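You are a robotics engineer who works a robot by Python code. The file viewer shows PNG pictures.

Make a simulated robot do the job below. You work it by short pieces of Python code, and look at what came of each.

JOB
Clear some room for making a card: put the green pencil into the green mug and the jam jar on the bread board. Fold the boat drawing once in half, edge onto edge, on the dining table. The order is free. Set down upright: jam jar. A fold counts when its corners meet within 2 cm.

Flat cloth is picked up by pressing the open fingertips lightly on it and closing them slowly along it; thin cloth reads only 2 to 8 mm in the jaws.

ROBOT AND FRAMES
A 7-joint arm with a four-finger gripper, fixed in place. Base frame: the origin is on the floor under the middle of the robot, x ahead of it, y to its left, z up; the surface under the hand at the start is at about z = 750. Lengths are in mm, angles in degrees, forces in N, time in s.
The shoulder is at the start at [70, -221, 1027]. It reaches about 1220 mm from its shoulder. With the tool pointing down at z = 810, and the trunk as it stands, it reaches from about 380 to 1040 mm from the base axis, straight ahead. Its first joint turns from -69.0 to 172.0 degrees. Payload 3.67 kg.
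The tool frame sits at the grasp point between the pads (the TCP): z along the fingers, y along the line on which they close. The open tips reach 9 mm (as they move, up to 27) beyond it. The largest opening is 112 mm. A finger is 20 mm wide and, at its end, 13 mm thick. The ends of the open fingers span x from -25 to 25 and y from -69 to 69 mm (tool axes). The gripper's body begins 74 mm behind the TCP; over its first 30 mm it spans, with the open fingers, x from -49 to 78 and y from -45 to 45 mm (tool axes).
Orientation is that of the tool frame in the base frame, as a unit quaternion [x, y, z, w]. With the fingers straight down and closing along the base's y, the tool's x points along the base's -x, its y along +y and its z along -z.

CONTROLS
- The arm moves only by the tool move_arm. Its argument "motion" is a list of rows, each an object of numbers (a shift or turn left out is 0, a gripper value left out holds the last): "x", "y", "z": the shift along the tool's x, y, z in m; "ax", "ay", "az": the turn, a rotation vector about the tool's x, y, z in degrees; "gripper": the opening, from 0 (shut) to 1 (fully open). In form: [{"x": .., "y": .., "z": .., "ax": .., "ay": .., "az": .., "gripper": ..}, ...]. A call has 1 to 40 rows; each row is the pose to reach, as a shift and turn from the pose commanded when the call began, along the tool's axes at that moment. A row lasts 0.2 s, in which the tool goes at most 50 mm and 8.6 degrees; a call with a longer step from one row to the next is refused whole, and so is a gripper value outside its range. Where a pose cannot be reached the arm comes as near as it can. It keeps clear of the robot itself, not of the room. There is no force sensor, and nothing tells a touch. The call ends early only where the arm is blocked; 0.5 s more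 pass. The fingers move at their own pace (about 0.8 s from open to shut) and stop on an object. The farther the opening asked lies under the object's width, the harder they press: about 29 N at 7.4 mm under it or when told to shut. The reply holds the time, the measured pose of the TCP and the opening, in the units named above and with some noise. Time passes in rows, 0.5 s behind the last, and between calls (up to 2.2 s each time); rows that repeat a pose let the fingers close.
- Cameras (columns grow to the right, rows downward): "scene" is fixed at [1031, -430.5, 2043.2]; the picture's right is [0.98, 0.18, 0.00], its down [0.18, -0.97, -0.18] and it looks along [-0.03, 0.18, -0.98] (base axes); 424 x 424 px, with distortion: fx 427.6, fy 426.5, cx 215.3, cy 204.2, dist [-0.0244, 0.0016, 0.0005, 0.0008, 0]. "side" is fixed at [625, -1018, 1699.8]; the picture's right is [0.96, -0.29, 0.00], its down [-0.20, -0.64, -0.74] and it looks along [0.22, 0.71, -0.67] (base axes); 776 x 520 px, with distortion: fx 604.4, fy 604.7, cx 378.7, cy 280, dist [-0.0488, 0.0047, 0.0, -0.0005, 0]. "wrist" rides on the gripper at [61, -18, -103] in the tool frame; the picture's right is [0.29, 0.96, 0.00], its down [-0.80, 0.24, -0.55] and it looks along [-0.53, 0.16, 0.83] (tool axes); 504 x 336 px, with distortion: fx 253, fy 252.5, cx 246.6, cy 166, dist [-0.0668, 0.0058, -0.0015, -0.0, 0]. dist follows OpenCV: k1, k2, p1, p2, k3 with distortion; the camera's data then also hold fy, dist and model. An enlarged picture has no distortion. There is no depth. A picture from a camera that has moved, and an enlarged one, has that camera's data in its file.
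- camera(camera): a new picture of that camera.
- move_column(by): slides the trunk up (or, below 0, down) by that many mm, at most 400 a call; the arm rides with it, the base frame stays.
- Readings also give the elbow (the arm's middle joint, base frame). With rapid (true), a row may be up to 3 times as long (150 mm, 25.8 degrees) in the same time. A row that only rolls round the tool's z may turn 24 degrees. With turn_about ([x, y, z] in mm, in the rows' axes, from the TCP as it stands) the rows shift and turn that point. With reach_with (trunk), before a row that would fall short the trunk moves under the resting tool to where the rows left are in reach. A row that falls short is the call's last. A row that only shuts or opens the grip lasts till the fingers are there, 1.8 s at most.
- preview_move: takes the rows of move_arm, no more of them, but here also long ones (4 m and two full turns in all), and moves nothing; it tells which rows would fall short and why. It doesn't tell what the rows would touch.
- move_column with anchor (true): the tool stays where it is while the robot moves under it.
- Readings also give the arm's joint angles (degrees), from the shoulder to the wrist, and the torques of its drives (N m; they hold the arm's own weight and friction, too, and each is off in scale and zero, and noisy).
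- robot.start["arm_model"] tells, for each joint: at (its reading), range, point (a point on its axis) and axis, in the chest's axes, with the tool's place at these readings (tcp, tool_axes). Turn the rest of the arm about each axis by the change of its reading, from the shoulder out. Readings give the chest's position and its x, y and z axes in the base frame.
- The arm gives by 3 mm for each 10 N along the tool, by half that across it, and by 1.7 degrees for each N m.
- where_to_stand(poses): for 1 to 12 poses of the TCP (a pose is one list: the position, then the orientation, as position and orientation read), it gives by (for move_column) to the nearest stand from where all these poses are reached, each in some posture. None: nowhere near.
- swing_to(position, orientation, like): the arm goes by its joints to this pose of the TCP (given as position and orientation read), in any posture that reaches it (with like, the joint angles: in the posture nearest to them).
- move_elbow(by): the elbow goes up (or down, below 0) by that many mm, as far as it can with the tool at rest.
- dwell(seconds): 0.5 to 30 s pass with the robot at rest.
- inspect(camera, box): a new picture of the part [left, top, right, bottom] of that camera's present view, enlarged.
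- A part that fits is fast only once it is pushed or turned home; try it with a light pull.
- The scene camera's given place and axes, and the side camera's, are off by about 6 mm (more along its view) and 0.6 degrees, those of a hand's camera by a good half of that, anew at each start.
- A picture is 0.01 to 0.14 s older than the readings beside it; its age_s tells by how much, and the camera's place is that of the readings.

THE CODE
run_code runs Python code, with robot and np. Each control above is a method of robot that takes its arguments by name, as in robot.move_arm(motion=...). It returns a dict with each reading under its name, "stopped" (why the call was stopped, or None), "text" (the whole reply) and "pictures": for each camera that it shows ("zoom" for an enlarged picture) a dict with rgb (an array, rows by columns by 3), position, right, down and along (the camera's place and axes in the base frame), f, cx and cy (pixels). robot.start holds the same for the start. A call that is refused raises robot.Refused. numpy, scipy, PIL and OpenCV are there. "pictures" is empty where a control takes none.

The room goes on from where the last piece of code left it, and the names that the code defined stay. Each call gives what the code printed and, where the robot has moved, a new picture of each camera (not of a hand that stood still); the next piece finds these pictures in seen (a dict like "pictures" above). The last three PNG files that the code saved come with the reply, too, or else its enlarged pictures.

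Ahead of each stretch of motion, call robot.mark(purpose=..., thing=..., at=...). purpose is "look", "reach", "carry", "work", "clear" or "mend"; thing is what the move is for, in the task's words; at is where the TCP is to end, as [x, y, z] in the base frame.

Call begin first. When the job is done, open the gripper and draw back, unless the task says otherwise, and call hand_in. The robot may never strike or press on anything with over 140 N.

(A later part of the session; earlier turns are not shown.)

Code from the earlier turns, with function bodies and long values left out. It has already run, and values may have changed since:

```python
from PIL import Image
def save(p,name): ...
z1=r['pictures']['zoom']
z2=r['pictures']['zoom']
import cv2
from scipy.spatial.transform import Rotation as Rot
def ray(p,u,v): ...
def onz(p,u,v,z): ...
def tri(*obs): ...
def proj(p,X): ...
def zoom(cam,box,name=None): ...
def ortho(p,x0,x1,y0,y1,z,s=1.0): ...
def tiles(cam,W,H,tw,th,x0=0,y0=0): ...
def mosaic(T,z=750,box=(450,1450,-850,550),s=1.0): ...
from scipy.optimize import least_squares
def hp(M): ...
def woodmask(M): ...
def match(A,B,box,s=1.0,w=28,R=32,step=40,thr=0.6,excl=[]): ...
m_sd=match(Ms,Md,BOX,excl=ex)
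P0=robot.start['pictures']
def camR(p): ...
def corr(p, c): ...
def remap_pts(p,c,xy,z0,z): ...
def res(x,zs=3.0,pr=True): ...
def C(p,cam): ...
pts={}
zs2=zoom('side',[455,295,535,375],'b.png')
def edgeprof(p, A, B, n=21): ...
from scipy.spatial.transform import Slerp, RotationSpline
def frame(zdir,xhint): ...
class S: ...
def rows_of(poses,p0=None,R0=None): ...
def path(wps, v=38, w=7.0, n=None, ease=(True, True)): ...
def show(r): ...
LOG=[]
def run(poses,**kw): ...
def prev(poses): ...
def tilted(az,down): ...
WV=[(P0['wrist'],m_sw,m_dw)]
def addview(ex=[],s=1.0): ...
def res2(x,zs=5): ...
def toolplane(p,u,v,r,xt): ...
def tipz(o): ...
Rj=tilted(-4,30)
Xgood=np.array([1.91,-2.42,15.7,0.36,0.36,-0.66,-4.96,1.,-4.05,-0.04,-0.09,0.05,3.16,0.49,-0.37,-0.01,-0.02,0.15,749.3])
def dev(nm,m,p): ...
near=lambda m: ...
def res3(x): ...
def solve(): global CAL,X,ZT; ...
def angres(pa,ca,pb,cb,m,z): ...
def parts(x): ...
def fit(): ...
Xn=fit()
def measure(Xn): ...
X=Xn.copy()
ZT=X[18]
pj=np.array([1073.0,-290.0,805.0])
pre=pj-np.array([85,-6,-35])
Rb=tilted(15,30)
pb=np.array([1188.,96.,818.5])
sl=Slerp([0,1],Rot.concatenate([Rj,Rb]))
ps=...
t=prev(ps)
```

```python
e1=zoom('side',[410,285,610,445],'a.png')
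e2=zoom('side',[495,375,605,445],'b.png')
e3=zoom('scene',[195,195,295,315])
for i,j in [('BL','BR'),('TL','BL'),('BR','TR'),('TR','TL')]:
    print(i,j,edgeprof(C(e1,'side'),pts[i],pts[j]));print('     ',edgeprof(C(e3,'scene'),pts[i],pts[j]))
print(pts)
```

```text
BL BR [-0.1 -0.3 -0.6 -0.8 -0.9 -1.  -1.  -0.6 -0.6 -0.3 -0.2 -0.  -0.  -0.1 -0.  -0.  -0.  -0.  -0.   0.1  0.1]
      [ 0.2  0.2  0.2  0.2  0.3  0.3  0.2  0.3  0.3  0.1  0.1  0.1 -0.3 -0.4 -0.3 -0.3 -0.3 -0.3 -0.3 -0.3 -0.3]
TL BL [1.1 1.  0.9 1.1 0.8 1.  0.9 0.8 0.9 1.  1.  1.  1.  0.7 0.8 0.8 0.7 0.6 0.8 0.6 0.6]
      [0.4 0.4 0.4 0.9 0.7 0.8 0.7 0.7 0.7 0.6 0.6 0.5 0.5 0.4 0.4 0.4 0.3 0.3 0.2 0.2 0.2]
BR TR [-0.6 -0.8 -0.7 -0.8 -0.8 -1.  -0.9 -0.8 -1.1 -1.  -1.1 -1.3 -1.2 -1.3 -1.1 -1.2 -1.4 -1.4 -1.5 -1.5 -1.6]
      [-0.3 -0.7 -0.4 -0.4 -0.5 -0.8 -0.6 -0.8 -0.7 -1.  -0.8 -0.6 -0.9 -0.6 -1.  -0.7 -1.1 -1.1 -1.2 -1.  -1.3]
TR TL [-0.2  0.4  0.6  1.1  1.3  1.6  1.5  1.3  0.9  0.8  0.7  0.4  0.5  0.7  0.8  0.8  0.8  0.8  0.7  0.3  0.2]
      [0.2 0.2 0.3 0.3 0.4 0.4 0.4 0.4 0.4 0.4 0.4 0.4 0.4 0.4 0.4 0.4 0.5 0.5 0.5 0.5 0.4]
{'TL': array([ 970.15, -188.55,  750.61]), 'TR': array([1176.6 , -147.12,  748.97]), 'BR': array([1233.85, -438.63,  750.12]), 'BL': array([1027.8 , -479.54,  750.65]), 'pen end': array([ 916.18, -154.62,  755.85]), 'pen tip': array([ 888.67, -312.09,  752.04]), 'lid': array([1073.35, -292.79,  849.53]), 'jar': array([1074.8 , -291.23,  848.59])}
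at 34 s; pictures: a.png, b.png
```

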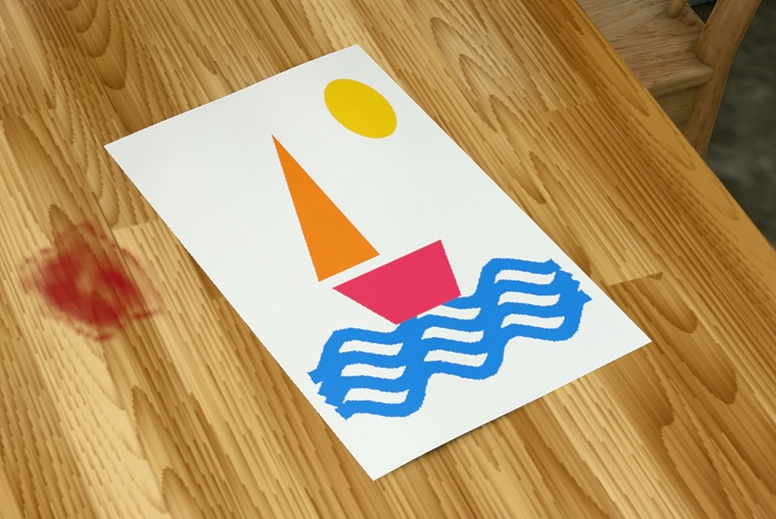

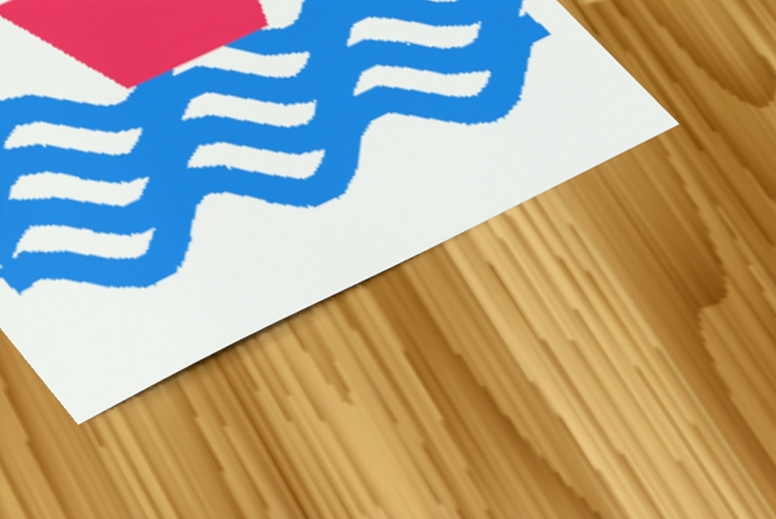

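```python
Cn=(pts['TL']+pts['TR']+pts['BL']+pts['BR'])/4; Cn[2]=ZT
vv=(pts['TL']+pts['TR']-pts['BL']-pts['BR']); vv[2]=0; vv/=np.linalg.norm(vv); uu=np.array([vv[1],-vv[0],0])
az=np.degrees(np.arctan2(uu[1],uu[0])); print(Cn,uu,vv,az)
AL=12.; Rp=tilted(az,90-AL)
OFF=np.array([1.0,1.4,0.3])   # commanded minus measured, in free air
def pinch_pose(o,h,du=0,dv=0):
    # TCP such that the tips' middle is over the sheet's centre and their lowest corner h above the table
    p=Cn+du*uu+dv*vv-Rp.apply([0,0,tipz(o)]); p[2]=ZT+h+tipz(o)*np.cos(np.radians(AL))+25*np.sin(np.radians(AL))
    return p+OFF
assert abs(Cn[0]-1102)<4 and abs(Cn[1]+313)<4
zb=Rb.apply([0,0,1]); sl=Slerp([0,1],Rot.concatenate([Rb,Rp]))
ps0=[(pb,Rb,.68),(pb,Rb,.88)]
g_keep=S.g; S.g=.88
ps=path([(pb-78*zb,Rb,.88),([1080,-130,860],sl(.5),.88),(pinch_pose(72,25),Rp,.88)],v=34)
S.g=g_keep
n=len(ps); ps=[(p,R,g) for p,R,g in ps]
for i,o in enumerate([93,88,83,78,72,72]): ps[n-6+i]=(ps[n-6+i][0],ps[n-6+i][1],o/112)
t=prev(ps0+ps+[(pinch_pose(72,-2),Rp,72/112)])
assert 'would fall short' not in t['text']
robot.mark(purpose='clear',thing='jam jar',at=[float(v) for v in pb-78*zb])
r=run(ps0)
robot.mark(purpose='reach',thing='boat drawing',at=[float(v) for v in pinch_pose(72,0)])
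r=run(ps)
g1=zoom('side',[410,170,540,280],'g1.png'); g2=zoom('side',[410,265,610,445],'g2.png')
```

```text
[1102.1  -313.46  750.19] [0.98 0.19 0.  ] [-0.19  0.98  0.  ] 11.158760481088613
every row is in reach
t 34.9 pos [1187.0, 95.2, 817.0] err [-1.  -0.8 -1.5] rot err [-0.07 -0.07  0.09] open 98.3 stopped None
  joints [91.2, 0.0, 66.1, 36.3, 68.0, 24.4, 49.3] tau [72.68, -0.56, 9.45, -9.96, -0.43, -1.28, -0.28] elbow [588.5, -189.4, 1025.0] chest z 1027.6
["joints allow a turn about the tool's z of: [150.0, -220.0]"]
t 38.5 pos [1097.0, -313.1, 802.8] err [-1.42 -0.12 -0.3 ] rot err [0.2  0.03 0.05] open 71.9 stopped None
  joints [94.1, 18.9, 70.6, 28.6, 108.6, 73.0, -3.0] tau [72.33, -0.45, 7.71, -7.58, -0.06, -0.66, -0.24] elbow [571.7, -356.4, 1053.0] chest z 1027.4
["joints allow a turn about the tool's z of: [170.0, -170.0]"]
at 39 s; pictures: scene, wrist, side, g1.png, g2.png
```

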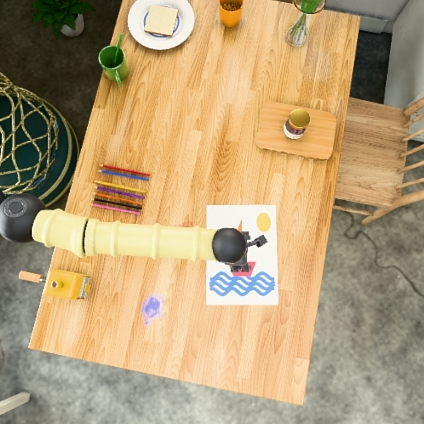

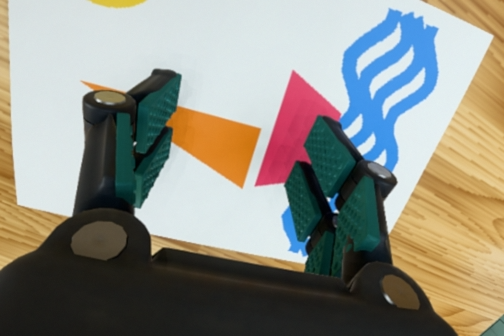

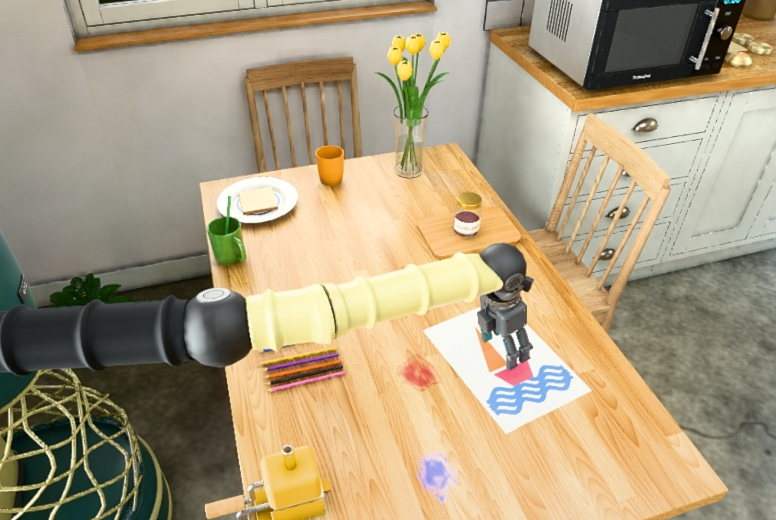

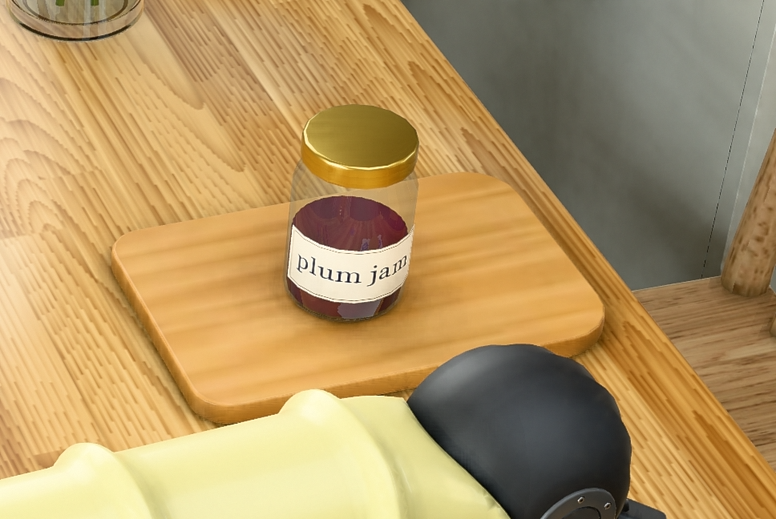

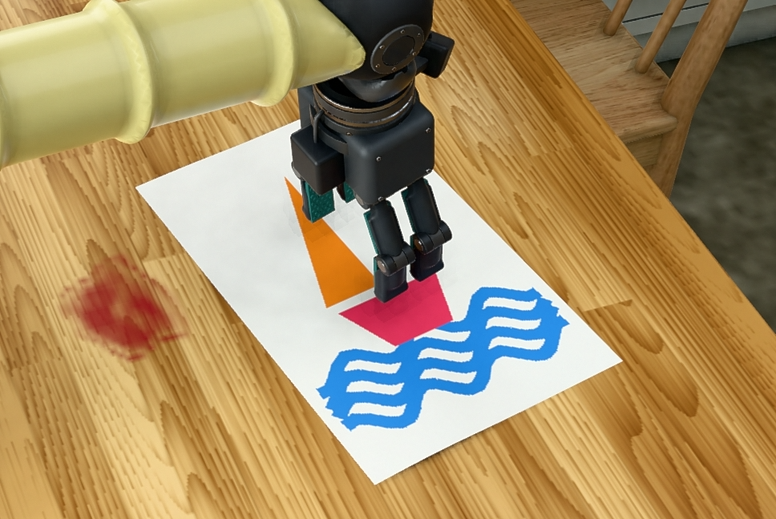

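```python
pw=C(seen['wrist'],'wrist')
for n,uv in dict(TL=(18,206),BR=(493,37)).items(): print(n,onz(pw,*uv,ZT+.4)-pts[n])
robot.mark(purpose='reach',thing='boat drawing',at=[float(v) for v in pinch_pose(72,-1.5)])
OFF=np.array([1.2,0.8,0.3])
r=run([(pinch_pose(72,h),Rp,None) for h in (18,9,3,0,-1.5)])
g2=zoom('side',[470,330,560,400],'g2.png'); w1=zoom('wrist',[100,40,400,240],'w1.png')
```

```text
TL [-1.52  0.53 -0.02]
BR [ 0.01 -0.23  0.46]
t 39.9 pos [1097.9, -314.6, 777.6] err [-0.72 -1.02  1.  ] rot err [ 0.    0.01 -0.2 ] open 71.9 stopped None
  joints [92.6, 18.5, 70.5, 28.0, 108.3, 71.6, -3.2] tau [71.09, -0.76, 7.57, -8.11, 0.02, -0.36, -0.26] elbow [576.1, -354.2, 1041.1] chest z 1027.4
["joints allow a turn about the tool's z of: [170.0, -170.0]"]
at 40 s; pictures: scene, wrist, side, g2.png, w1.png
```

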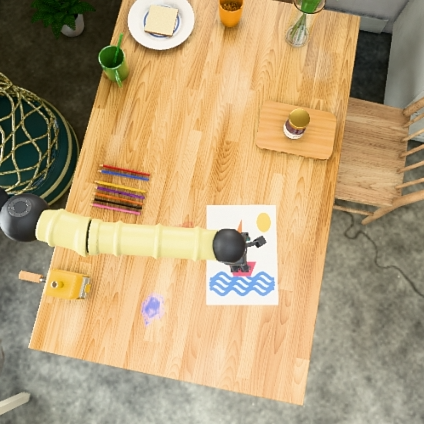

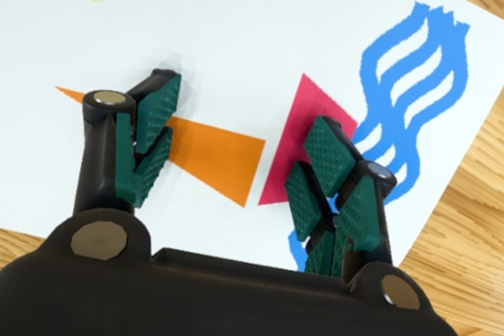

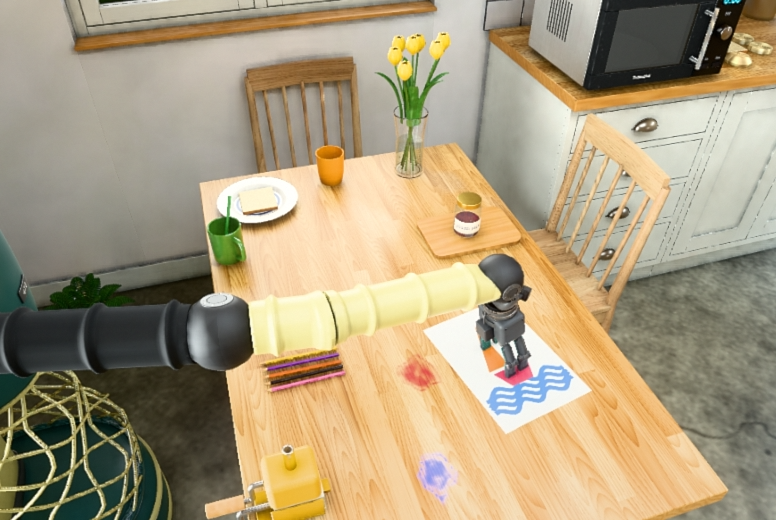

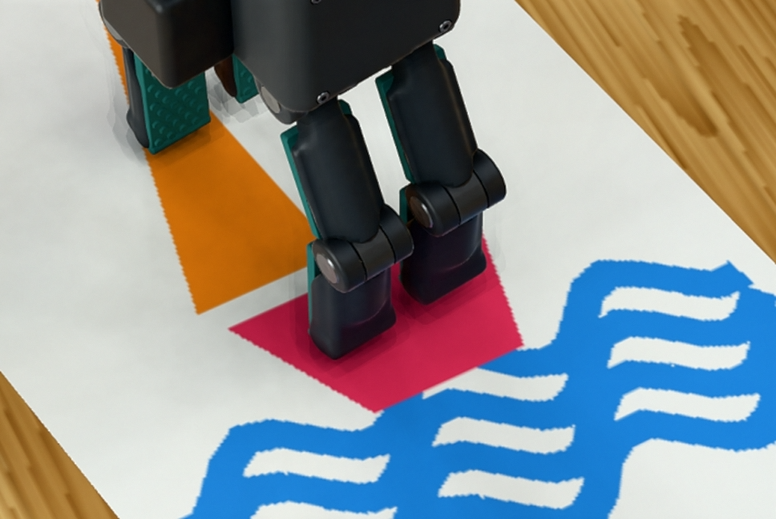

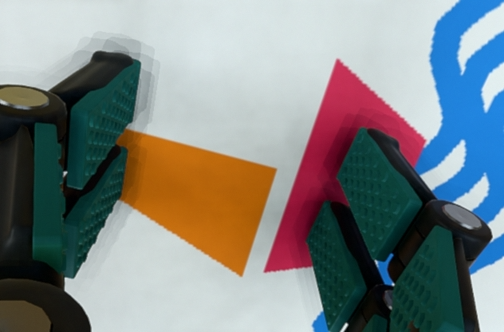

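```python
robot.mark(purpose='work',thing='boat drawing',at=[float(v) for v in pinch_pose(0,-2.5)])
r=run([(pinch_pose(72,-2.5),Rp,None)]+[(pinch_pose(o,-2.5),Rp,o/112) for o in (68,64,60,56,52,48,44)])
g2=zoom('side',[410,285,610,445],'g2.png'); w1=zoom('wrist',[100,20,400,260],'w1.png')
```

```text
t 43.0 pos [1095.4, -314.1, 782.2] err [-2.48 -0.37  3.02] rot err [-0.03  0.35 -0.19] open 43.2 stopped None
  joints [92.8, 18.7, 70.5, 28.1, 108.3, 72.1, -3.1] tau [66.66, -0.82, 6.8, -6.19, 0.04, -0.35, -0.19] elbow [575.0, -355.0, 1040.5] chest z 1027.3
["joints allow a turn about the tool's z of: [170.0, -170.0]"]
at 43 s; pictures: scene, wrist, side, g2.png, w1.png
```

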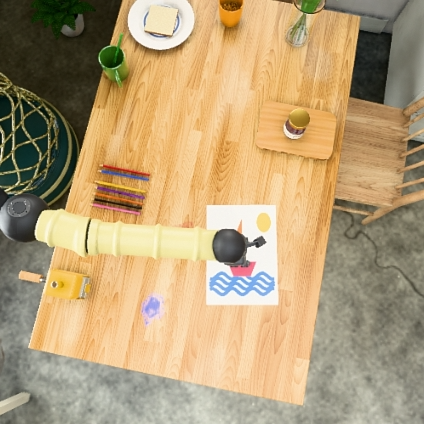

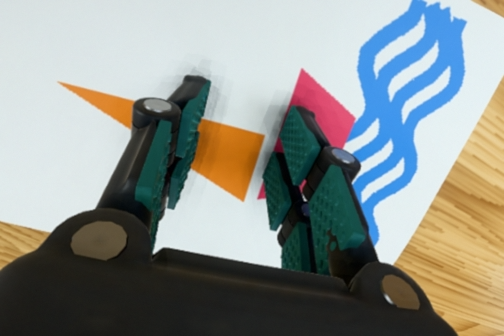

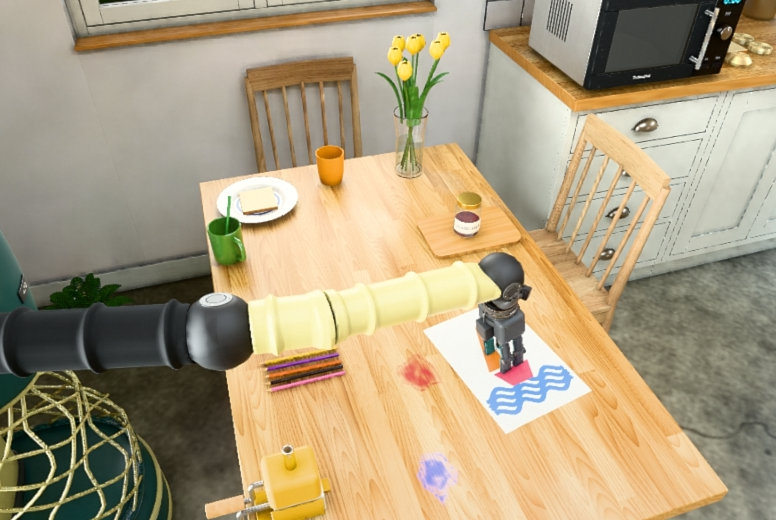

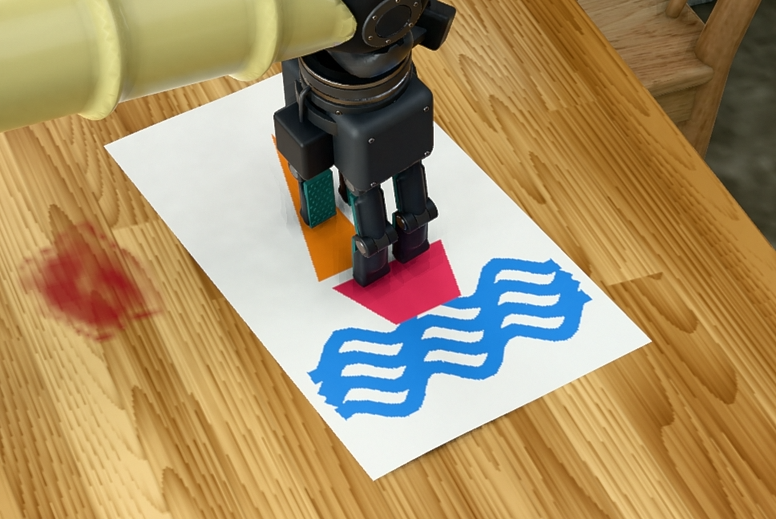

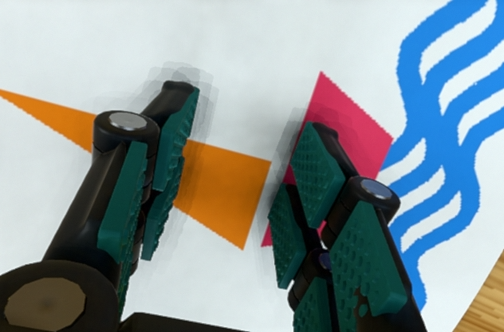

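```python
for i,j in [('BL','BR'),('TL','BL'),('BR','TR'),('TR','TL')]:
    print(i,j,edgeprof(C(g2,'side'),pts[i],pts[j])-edgeprof(C(e1,'side'),pts[i],pts[j]))
a1=zoom('side',[478,330,538,375],'a.png'); a2=zoom('wrist',[150,140,330,260],'b.png'); a3=zoom('wrist',[160,55,340,175],'c.png')
```

```text
BL BR [0. 0. 0. 0. 0. 0. 0. 0. 0. 0. 0. 0. 0. 0. 0. 0. 0. 0. 0. 0. 0.]
TL BL [ 0.   0.   0.1  0.   0.   0.   0.   0.1  0.   0.   0.   0.  -0.1  0.   0.   0.   0.   0.   0.   0.   0. ]
BR TR [ 0.   0.   0.   0.   0.   0.   0.   0.   0.   0.   0.   0.   0.   0.  -4.3  6.3  8.8 -2.4  8.8 -1.2  6.7]
TR TL [ 6.1  4.7  5.8  5.8  6.1 -7.  -1.   0.   0.   0.   0.   0.1  0.   0.   0.   0.   0.   0.   0.   0.   0. ]
at 43 s; pictures: a.png, b.png, c.png
```

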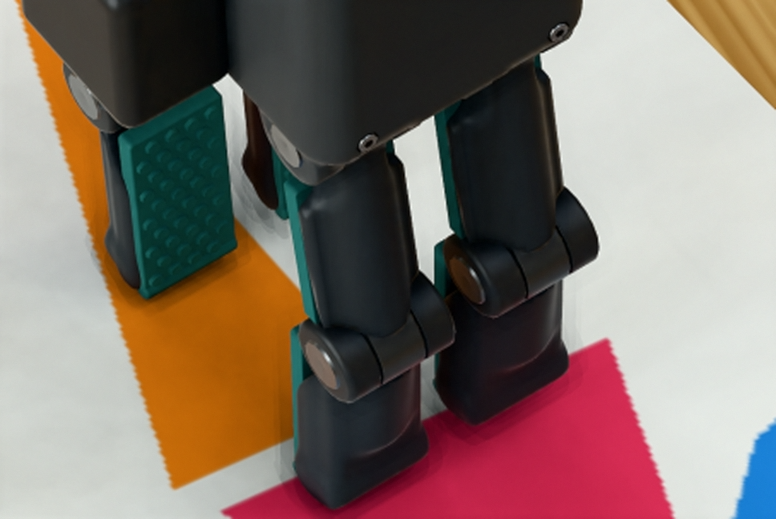

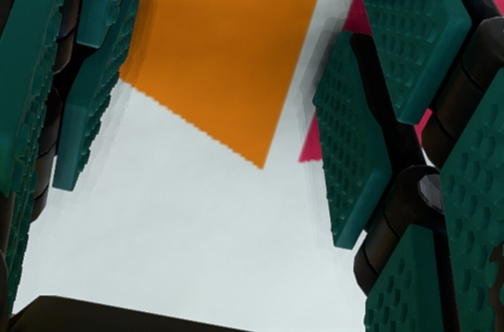

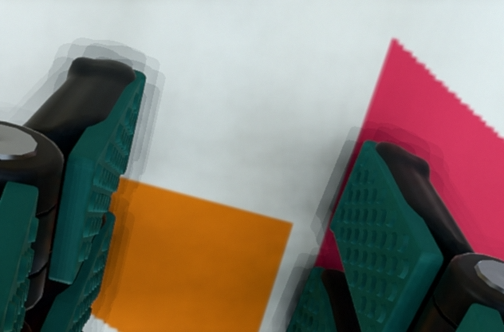

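```python
robot.mark(purpose='work',thing='boat drawing',at=[float(v) for v in pinch_pose(44,-2.5,du=-25)])
r=run([(pinch_pose(44,-2.5,du=-d),Rp,None) for d in (3,8,14,20,25)])
g2=zoom('side',[410,285,610,445],'g2.png'); w1=zoom('wrist',[100,20,400,260],'w1.png')
```

```text
t 44.8 pos [1071.0, -319.8, 781.3] err [-2.35 -1.23  2.12] rot err [0.15 0.36 0.29] open 44.3 stopped None
  joints [95.0, 24.7, 69.4, 40.4, 106.9, 70.0, 2.4] tau [62.03, -0.9, 7.83, -7.06, -0.09, 0.08, -0.23] elbow [554.1, -406.7, 1055.6] chest z 1027.3
["joints allow a turn about the tool's z of: [170.0, -170.0]"]
at 45 s; pictures: scene, wrist, side, g2.png, w1.png
```

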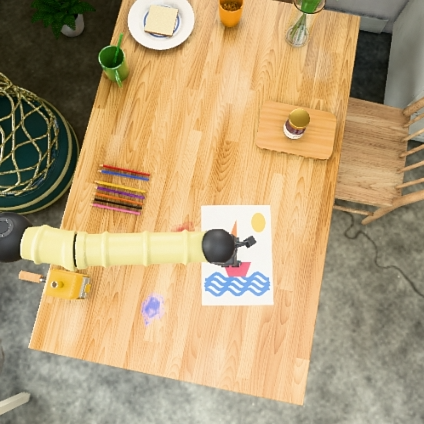

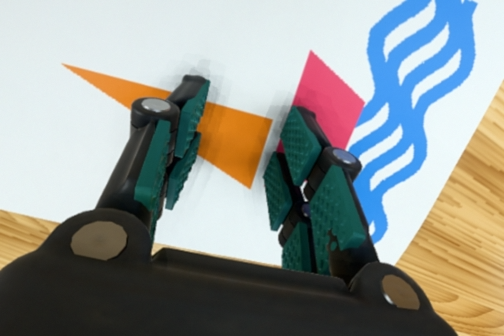

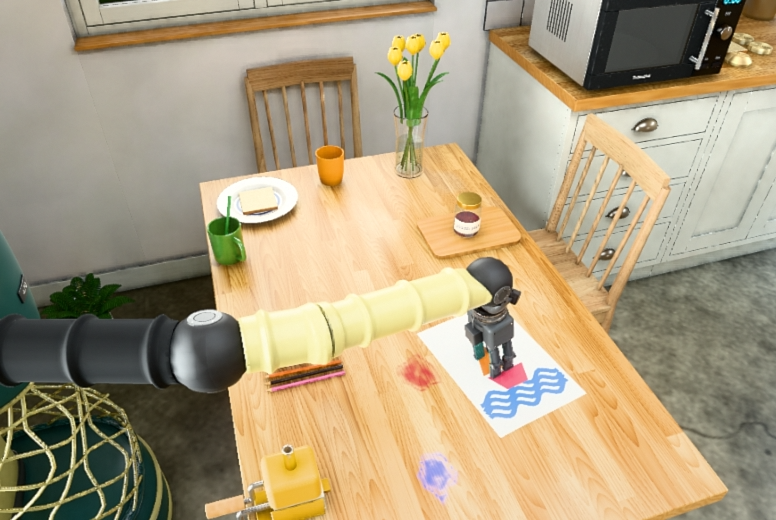

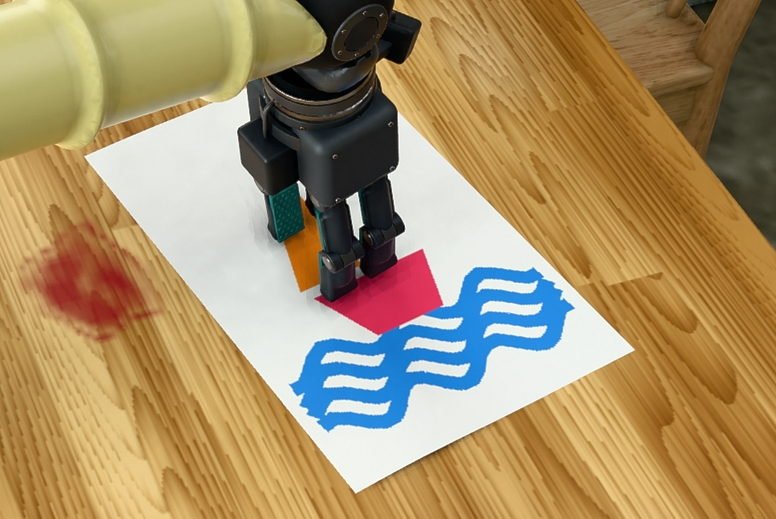

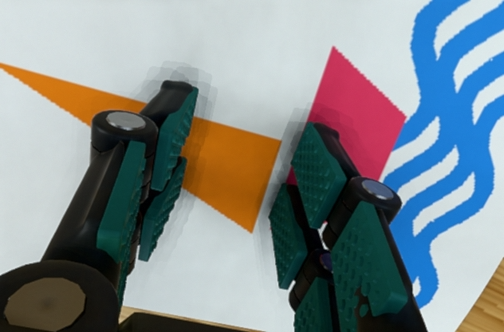

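```python
import matplotlib; matplotlib.use('Agg'); import matplotlib.pyplot as plt
def paperview(p,c,u,v,half=(125,170),s=0.5,z=None):
    U,V=np.meshgrid(np.arange(-half[0],half[0],s),np.arange(half[1],-half[1],-s))
    P=c+U[...,None]*u+V[...,None]*v; P[...,2]=ZT+.4 if z is None else z
    uv=proj(p,P.reshape(-1,3)).reshape(*U.shape,2).astype(np.float32)
    return cv2.remap(np.asarray(p['rgb']).astype(np.uint8),uv[...,0],uv[...,1],cv2.INTER_CUBIC)
ims=[paperview(C(e1,'side'),Cn,uu,vv),paperview(C(e3,'scene'),Cn,uu,vv)]
fig,ax=plt.subplots(1,3,figsize=(16,7))
for k,im in enumerate(ims):
    g=cv2.GaussianBlur(im.astype(np.float32).mean(2),(0,0),2); m=np.median(g[80:250,80:200]); ax[k].imshow(g,vmin=m-8,vmax=m+8,cmap='gray')
def edgeprof2(p,A,B,n=100):
    A=np.array(A);B=np.array(B);t=(B-A)/np.linalg.norm(B-A);nn=np.array([t[1],-t[0],0]);out=[]
    img=p['rgb'][...,2].astype(np.float32)
    for f in np.linspace(0.01,0.99,n):
        s=np.arange(-4,4,0.02); P=A+(B-A)*f+s[:,None]*nn; P[:,2]=751
        uv=proj(p,P).astype(np.float32); g=cv2.remap(img,uv[None,:,0],uv[None,:,1],cv2.INTER_LINEAR)[0]
        out.append(s[np.argmax(g<g[:30].mean()*0.72)])
    return np.array(out)
ax[2].plot(np.linspace(.01,.99,100)*210,edgeprof2(C(e2,'side'),pts['BL'],pts['BR']),'.-')
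plt.tight_layout(); plt.savefig('a.png',dpi=80)
```

```text
Traceback (most recent call last):
  File "code26", line 2, in <module>
    import matplotlib; matplotlib.use('Agg'); import matplotlib.pyplot as plt
    ^^^^^^^^^^^^^^^^^
ModuleNotFoundError: No module named 'matplotlib'
at 45 s; pictures: none, as the robot has not moved
```

```python
def paperview(p,c,u,v,half=(125,170),s=0.5,z=None):
    U,V=np.meshgrid(np.arange(-half[0],half[0],s),np.arange(half[1],-half[1],-s))
    P=c+U[...,None]*u+V[...,None]*v; P[...,2]=ZT+.4 if z is None else z
    uv=proj(p,P.reshape(-1,3)).reshape(*U.shape,2).astype(np.float32)
    return cv2.remap(np.asarray(p['rgb']).astype(np.uint8),uv[...,0],uv[...,1],cv2.INTER_CUBIC)
ims=[paperview(C(e1,'side'),Cn,uu,vv),paperview(C(e3,'scene'),Cn,uu,vv)]
o=[]
for k,im in enumerate(ims):
    g=cv2.GaussianBlur(im.astype(np.float32).mean(2),(0,0),2); m=np.median(g[80:250,80:200]); o.append(np.clip((g-m+6)/12*255,0,255).astype(np.uint8))
Image.fromarray(np.hstack(o)).save('a.png')
def edgeprof2(p,A,B,n=53):
    A=np.array(A);B=np.array(B);t=(B-A)/np.linalg.norm(B-A);nn=np.array([t[1],-t[0],0]);out=[]
    img=p['rgb'][...,2].astype(np.float32)
    for f in np.linspace(0.01,0.99,n):
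        e=[]
        for df in (-.006,-.003,0,.003,.006):
            s=np.arange(-4,4,0.02); P=A+(B-A)*(f+df)+s[:,None]*nn; P[:,2]=751
            uv=proj(p,P).astype(np.float32); g=cv2.remap(img,uv[None,:,0],uv[None,:,1],cv2.INTER_LINEAR)[0]
            e.append(s[np.argmax(g<g[:30].mean()*0.72)])
        out.append(np.mean(e))
    return np.array(out)
print(edgeprof2(C(e2,'side'),pts['BL'],pts['BR']))
e4=zoom('side',[488,378,598,452],'b.png')
```

```text
[ 0.25  0.12  0.02 -0.11 -0.2  -0.3  -0.39 -0.47 -0.57 -0.65 -0.68 -0.72 -0.75 -0.77 -0.74 -0.71 -0.68 -0.62 -0.56 -0.48 -0.42 -0.34 -0.25 -0.17 -0.1  -0.03
  0.06  0.08  0.14  0.18  0.2   0.26  0.26  0.29  0.35  0.38  0.34  0.38  0.37  0.35  0.37  0.35  0.34  0.34  0.34  0.34  0.34  0.35  0.34  0.34  0.34  0.36
  0.33]
at 45 s; pictures: a.png, b.png
```

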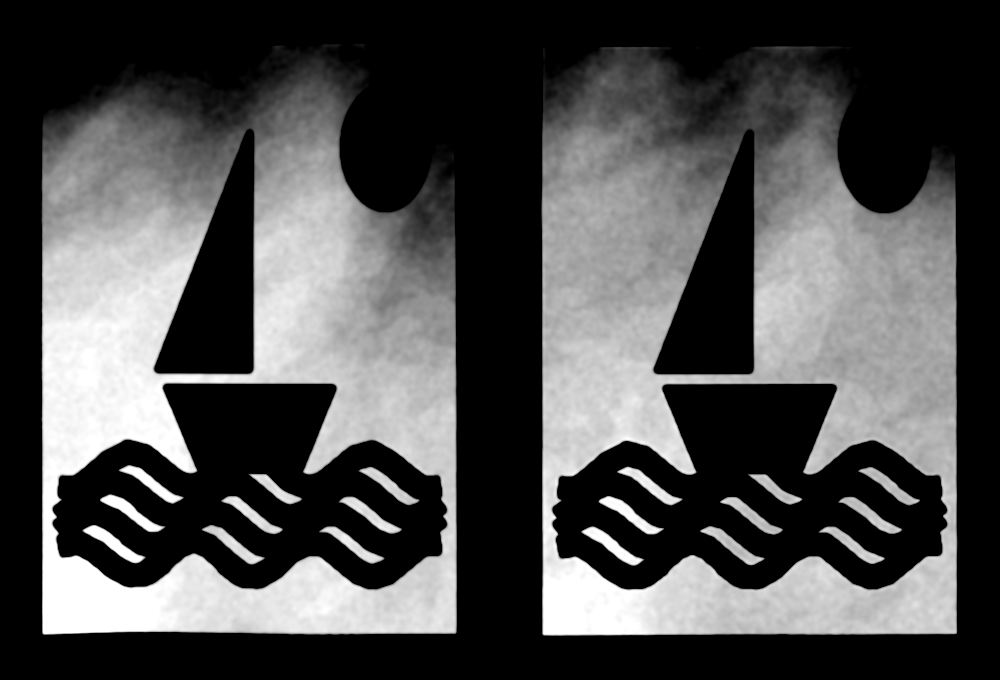

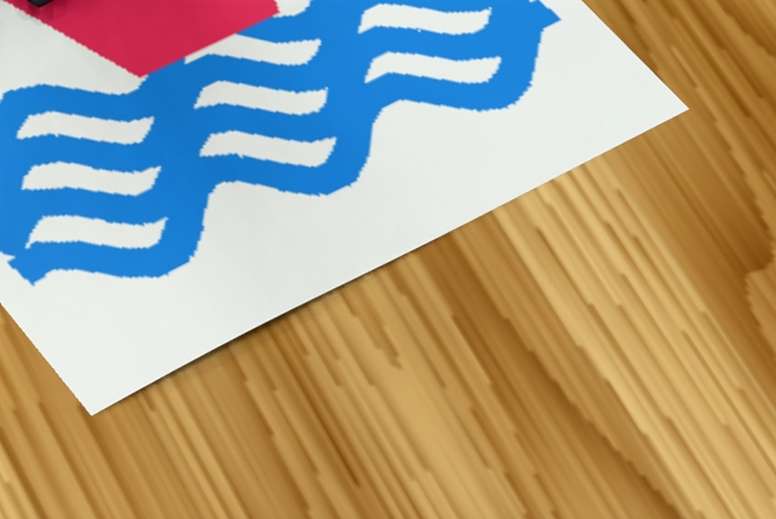

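```python
def sheet_from(p,cam,cs):
    q=C(p,cam); P={k:onz(q,*v,ZT+.5) for k,v in cs.items()}
    L={'TL':(-105,148.5),'TR':(105,148.5),'BL':(-105,-148.5),'BR':(105,-148.5)}
    A=np.array([L[k] for k in P]); B=np.array([P[k][:2] for k in P])
    H=(A-A.mean(0)).T@(B-B.mean(0)); th=np.arctan2(H[0,1]-H[1,0],H[0,0]+H[1,1]); Rm=np.array([[np.cos(th),-np.sin(th)],[np.sin(th),np.cos(th)]])
    c=B.mean(0)-Rm@A.mean(0); print('centre',c,'az',np.degrees(th),'res',np.linalg.norm(A@Rm.T+c-B,axis=1))
    return np.r_[c,ZT],np.r_[Rm[:,0],0],np.r_[Rm[:,1],0],np.degrees(th)
print(sheet_from(e1,'side',dict(TL=(104.5,146),BL=(373.5,480.5),BR=(651.5,341.5)))[0]-Cn)
Cn2,uu2,vv2,az2=sheet_from(g2,'side',dict(TL=(85.5,156),BL=(356,493),BR=(634,350)))
def pp(o,h,du,al,Cn=Cn2,u=uu2,v=vv2,az=az2,dv=0):
    R=frame(u*np.sin(np.radians(al))+np.array([0,0,-np.cos(np.radians(al))]),u)
    p=Cn+du*u+dv*v-R.apply([0,0,tipz(o)]); p[2]=ZT+h+tipz(o)*np.cos(np.radians(al))+25*abs(np.sin(np.radians(al)))
    return (p+OFF,R,o/112)
for du in (-20,-28,-35):
    q=pp(112,-3,du,0); print(du,np.linalg.norm(q[0]+[0,0,221.5]-[70,-221,1027])); prev([pp(80,8,-30,6),q,pp(0,-3,du,0)])
```

```text
centre [1101.68 -314.04] az 11.194975729761444 res [0.57 0.42 0.63]
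[-0.42 -0.58  0.  ]
centre [1087.23 -317.88] az 11.655397665563488 res [0.7  0.28 0.87]
-20 1005.0527499991674
every row is in reach
-28 997.4300347737428
every row is in reach
-35 990.7650391279097
every row is in reach
at 45 s; pictures: scene, wrist, side
```

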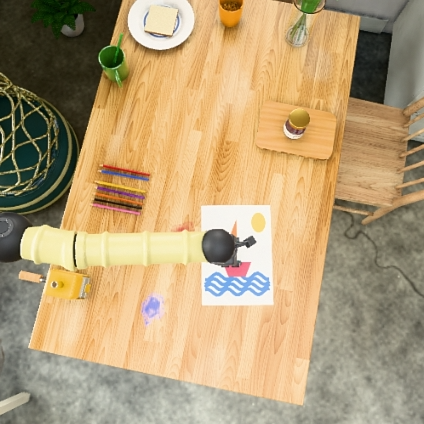

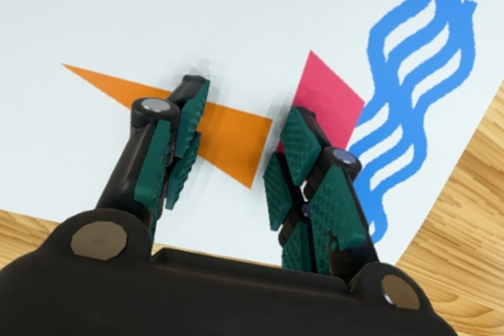

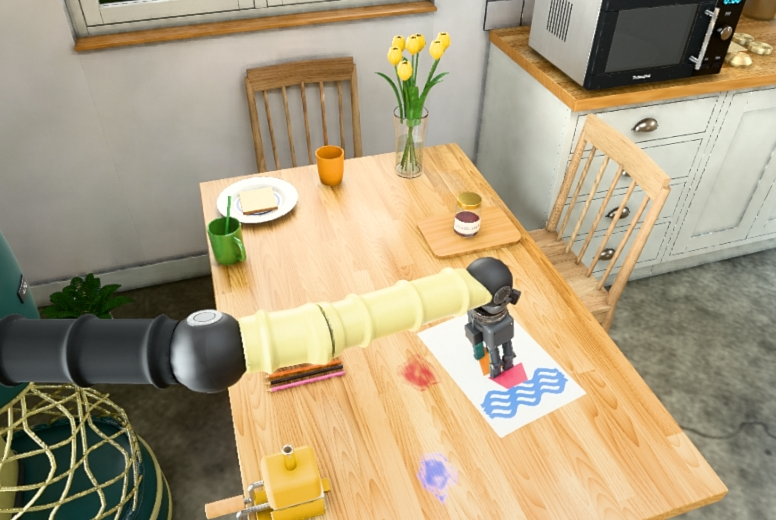

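```python
DU=-28
robot.mark(purpose='mend',thing='boat drawing',at=[float(v) for v in pp(112,-3,DU,0)[0]])
z0=S.p[2]
ps=[(S.p+[0,0,7],S.R,None)]
for o,al,du,z in [(65,9,-15,z0+10),(90,5,-21,z0+7),(112,2,-26,z0),(112,0,DU,771)]:
    p,R,g=pp(o,0,du,al); p[2]=z; ps.append((p,R,g))
ps+=[pp(112,h,DU,0) for h in (5,0,-3)]
print(np.array([p for p,R,g in ps]))
r=run(ps)
robot.mark(purpose='work',thing='boat drawing',at=[float(v) for v in pp(0,-3,DU,0)[0]])
r=run([pp(o,-3,DU,0) for o in (108,104,100,96,92,88,84,80)])
g2=zoom('side',[400,285,600,445],'g2.png'); w1=zoom('wrist',[40,0,460,280],'w1.png')
```

```text
[[1073.35 -318.57  786.18]
 [1070.03 -320.88  789.18]
 [1066.31 -321.65  786.18]
 [1062.67 -322.4   779.18]
 [1061.01 -322.74  771.  ]
 [1061.01 -322.74  764.37]
 [1061.01 -322.74  759.37]
 [1061.01 -322.74  756.37]]
t 46.8 pos [1059.2, -322.9, 760.2] err [-1.81 -0.16  3.83] rot err [-0.01  0.11  0.05] open 112.0 stopped None
  joints [91.1, 15.7, 69.1, 21.8, 109.6, 83.5, -6.8] tau [64.36, -1.42, 5.42, -6.77, 0.09, -0.03, -0.25] elbow [581.6, -329.0, 1027.8] chest z 1027.4
["joints allow a turn about the tool's z of: [180.0, -160.0]"]
t 48.7 pos [1058.9, -323.8, 772.9] err [-2.11 -1.06  4.32] rot err [ 0.13 -0.1   0.16] open 79.6 stopped None
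  joints [92.0, 16.1, 69.2, 22.8, 109.5, 84.0, -6.4] tau [67.54, -0.43, 5.83, -7.14, -0.04, -0.36, -0.26] elbow [578.2, -333.5, 1032.4] chest z 1027.2
["joints allow a turn about the tool's z of: [180.0, -160.0]"]
at 49 s; pictures: scene, wrist, side, g2.png, w1.png
```

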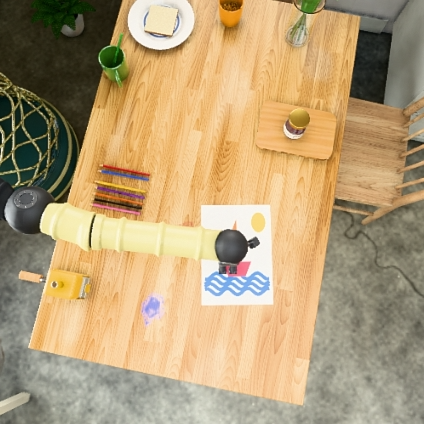

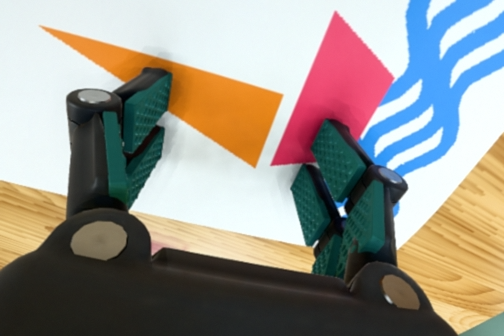

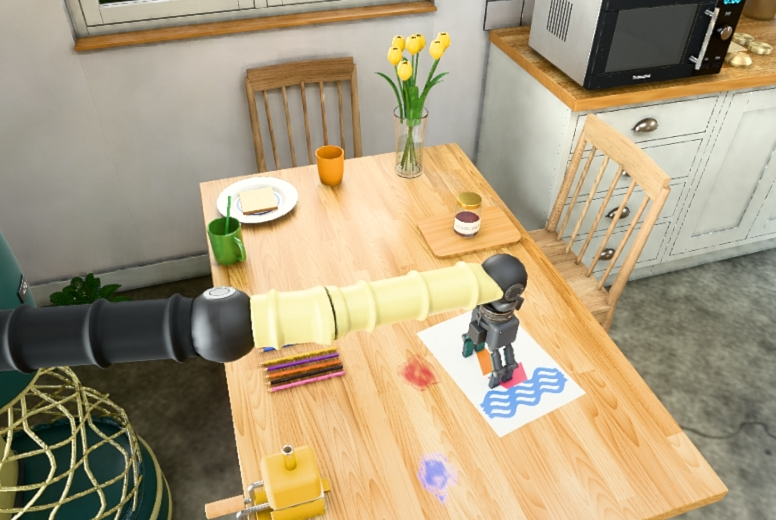

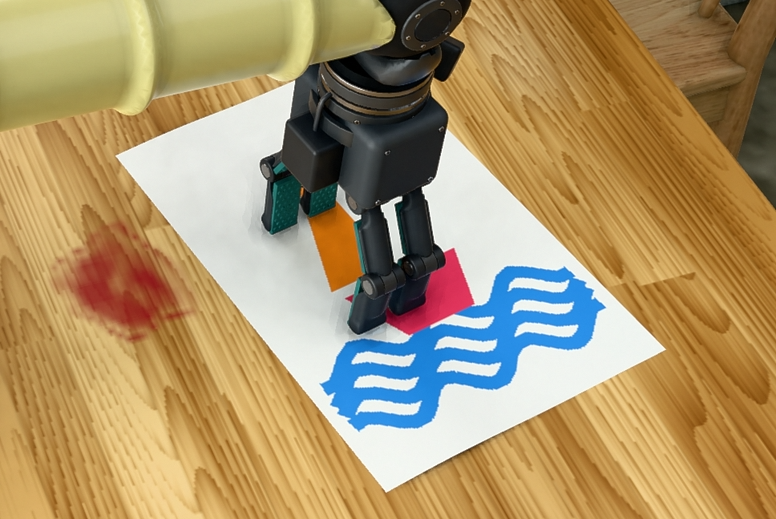

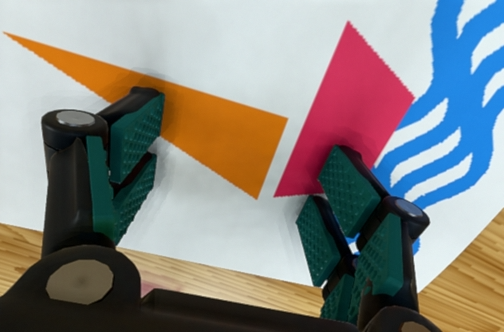

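```python
for i,j in [('BL','BR'),('TL','BL')]:
    L={'TL':(-105,148.5),'TR':(105,148.5),'BL':(-105,-148.5),'BR':(105,-148.5)}
    A=Cn2+L[i][0]*uu2+L[i][1]*vv2;B=Cn2+L[j][0]*uu2+L[j][1]*vv2
    print(i,j,edgeprof(C(g2,'side'),A,B))
a1=zoom('side',[455,325,530,385],'a.png'); a2=zoom('wrist',[50,50,230,210],'b.png'); a3=zoom('wrist',[260,100,440,260],'c.png')
for q in LOG[-6:]: print(q['position'],q['opening'],q['joint torques'])
```

```text
BL BR [-1.5 -1.8 -2.  -2.3 -2.3 -2.3 -2.3 -2.3 -2.  -1.9 -1.6 -1.5 -1.4 -1.3 -1.5 -1.5 -1.4 -1.5 -1.4 -1.4 -1.3]
TL BL [1.3 1.2 1.2 1.1 1.1 1.2 1.  1.  1.1 1.  1.2 1.  0.9 1.  1.  0.9 1.  0.9 0.8 0.9 0.8]
[1097.0, -313.1, 802.8] 71.9 [72.33, -0.45, 7.71, -7.58, -0.06, -0.66, -0.24]
[1097.9, -314.6, 777.6] 71.9 [71.09, -0.76, 7.57, -8.11, 0.02, -0.36, -0.26]
[1095.4, -314.1, 782.2] 43.2 [66.66, -0.82, 6.8, -6.19, 0.04, -0.35, -0.19]
[1071.0, -319.8, 781.3] 44.3 [62.03, -0.9, 7.83, -7.06, -0.09, 0.08, -0.23]
[1059.2, -322.9, 760.2] 112.0 [64.36, -1.42, 5.42, -6.77, 0.09, -0.03, -0.25]
[1058.9, -323.8, 772.9] 79.6 [67.54, -0.43, 5.83, -7.14, -0.04, -0.36, -0.26]
at 49 s; pictures: a.png, b.png, c.png
```

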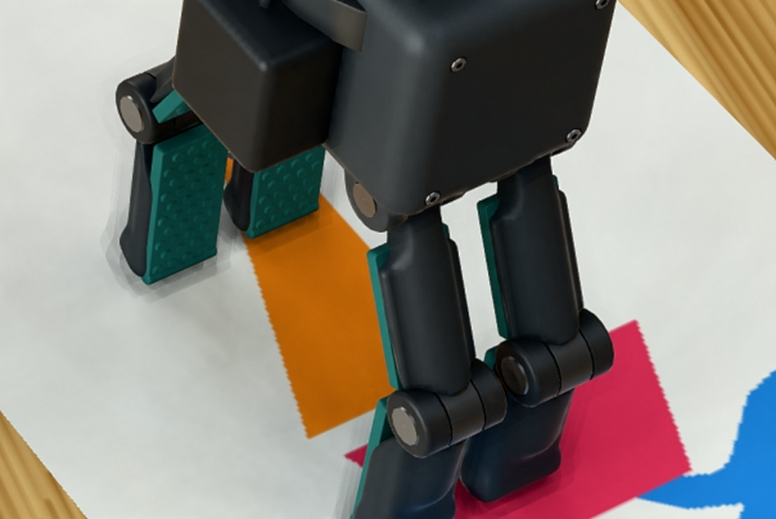

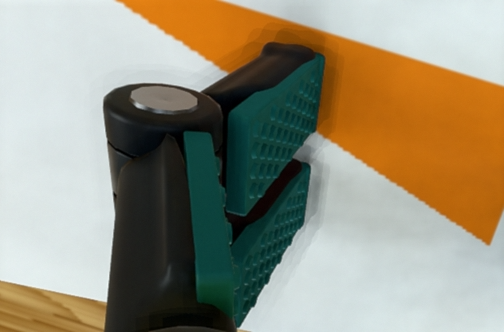

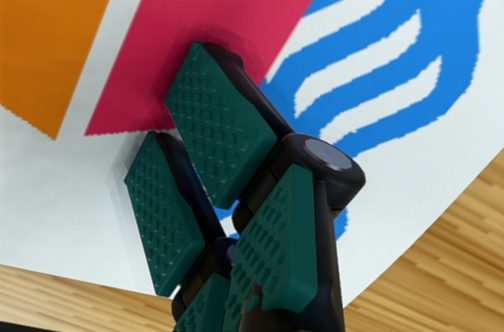

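```python
r=S.last; R=Rot.from_quat(r['orientation'])
def T(X): return R.inv().apply(X-np.array(r['position']))
for n,p,uv in [('L far a',a2,(324,56)),('L far b',a2,(316,128)),('L near a',a2,(309,163)),('L near b',a2,(304,222)),('R far a',a3,(193,43)),('R far b',a3,(165,100)),('R near a',a3,(147,132)),('R near b',a3,(125,179))]:
    print(n,T(onz(C(p,'wrist'),*uv,ZT+1.2)))
print('joint L',toolplane(C(a2,'wrist'),165,97,r,25),'R',toolplane(C(a3,'wrist'),327,155,r,25))
print('near joints',toolplane(C(a1,'side'),130,110,r,-25),toolplane(C(a1,'side'),403,426,r,-25),'tip',toolplane(C(a1,'side'),148,283,r,-25),'pad top',toolplane(C(a1,'side'),156,147,r,-25))
```

```text
L far a [ 24.3  -41.56  21.64]
L far b [  5.38 -41.27  21.6 ]
L near a [ -5.26 -41.93  21.57]
L near b [-24.82 -41.25  21.53]
R far a [23.48 39.63 21.49]
R far b [ 5.22 39.81 21.45]
R near a [-6.43 39.27 21.43]
R near b [-25.06  39.74  21.39]
joint L [ 25.   -55.64 -24.43] R [ 25.    53.55 -26.1 ]
near joints [-25.   -56.65 -25.62] [-25.    49.74 -24.26] tip [-25.   -41.66  21.03] pad top [-25.   -45.63 -23.42]
at 49 s; pictures: none, as the robot has not moved
```

```python
zs=np.arange(-2,6.01,0.25)
def feat(im):
    im=im.astype(np.float32); g=(im.max(2)-im.min(2))/(im.max(2)+1); g=np.clip(g/0.7,0,1)
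    return cv2.GaussianBlur(g,(0,0),2.0)
V=[(feat(paperview(C(e1,'side'),Cn,uu,vv,z=ZT+z)),feat(paperview(C(e3,'scene'),Cn,uu,vv,z=ZT+z))) for z in zs]
us=np.arange(-90,91,15)
print('     ',' '.join('%5d'%u for u in us))
for v in np.arange(130,-131,-13):
    row=[]
    for u in us:
        i=int((u+125)*2); j=int((170-v)*2); sl_=(slice(j-20,j+20),slice(i-20,i+20))
        cs=np.array([np.corrcoef(A[sl_].ravel(),B[sl_].ravel())[0,1] if A[sl_].std()>0.12 and B[sl_].std()>0.12 else 0 for A,B in V])
        k=np.argmax(cs); row.append('%5.1f'%zs[k] if cs[k]>0.97 and cs[k]-cs.min()>0.02 and cs.min()>0 else '    .')
    print('%5d'%v,' '.join(row))
```

```text
-90   -75   -60   -45   -30   -15     0    15    30    45    60    75    90
  130     .     .     .     .     .     .     .     .     .     .   2.0     .     .
  117     .     .     .     .     .     .     .     .     .   2.0   2.0   1.5     .
  104     .     .     .     .     .     .     .     .     .   2.0     .     .   0.8
   91     .     .     .     .     .   0.8   0.5     .     .   1.8     .     .   0.8
   78     .     .     .     .     .   0.5   0.5     .     .   1.8     .   0.8   0.5
   65     .     .     .     .     .   0.5   0.5     .     .     .   1.5   1.2     .
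   52     .     .     .     .   0.5   0.2   0.2     .     .     .     .     .     .
   39     .     .     .     .   0.5     .   0.2     .     .     .     .     .     .
   26     .     .     .     .   0.5     .   0.2     .     .     .     .     .     .
   13     .     .     .   0.5   0.5     .   0.2     .     .     .     .     .     .
    0     .     .     .   0.5     .     .   0.2     .     .     .     .     .     .
  -13     .     .     .   1.0   1.0   0.8   0.5     .     .     .     .     .     .
  -26     .     .     .   1.0   1.0   1.0   0.8   0.8   0.5   0.5     .     .     .
  -39     .     .     .   1.2   1.2     .     .     .   0.2     .     .     .     .
  -52     .   1.8   1.8   1.8   1.2     .     .     .   0.2   0.5   0.5   0.5     .
  -65   1.0   1.8   1.8   1.8   1.5     .   0.8   0.5   0.5   0.5   0.5   0.5   0.5
  -78   1.0   2.0   2.0   2.0   1.8   1.2   0.8   0.5   0.5   0.5   0.5   0.5   0.5
  -91   1.2   2.0   2.2   2.2   1.8   1.2   1.0   0.8   0.5   0.5   0.5   0.5   0.2
 -104   1.2   2.0   2.2   2.2   1.8   1.5   1.0   0.8   0.5     .   0.5   0.5   0.2
 -117     .   2.0   2.2   2.5   1.8   1.5   1.0   0.8   0.5   0.5   0.5   0.5   0.5
 -130     .     .     .     .     .     .   1.2     .     .     .   0.5     .     .
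at 49 s; pictures: none, as the robot has not moved
```

```python
a0=C(P0['scene'],'scene')
print('table corners',onz(a0,28.5,347.5,ZT),onz(a0,303.5,404.5,ZT))
dirn=np.array([-0.53,-0.85,0]); p0=S.p.copy()
robot.mark(purpose='work',thing='boat drawing',at=[float(v) for v in p0+60*dirn])
r=run([(p0+d*dirn,S.R,None) for d in (4,12,22,32,42,52,60)])
g2=zoom('side',[380,300,600,475],'g2.png'); g3=zoom('scene',[170,200,300,330],'g3.png')
```

```text
table corners [ 550.62 -697.87  750.19] [1350.18 -696.54  750.19]
t 50.5 pos [1027.5, -373.1, 772.8] err [-1.71  0.64  4.22] rot err [ 0.13 -0.1   0.16] open 79.1 stopped None
  joints [94.7, 25.9, 68.3, 37.6, 108.3, 81.6, -2.2] tau [64.14, -0.74, 8.42, -7.09, -0.24, -0.19, -0.23] elbow [551.5, -415.5, 1054.8] chest z 1027.2
["joints allow a turn about the tool's z of: [180.0, -170.0]"]
at 51 s; pictures: scene, wrist, side, g2.png, g3.png
```

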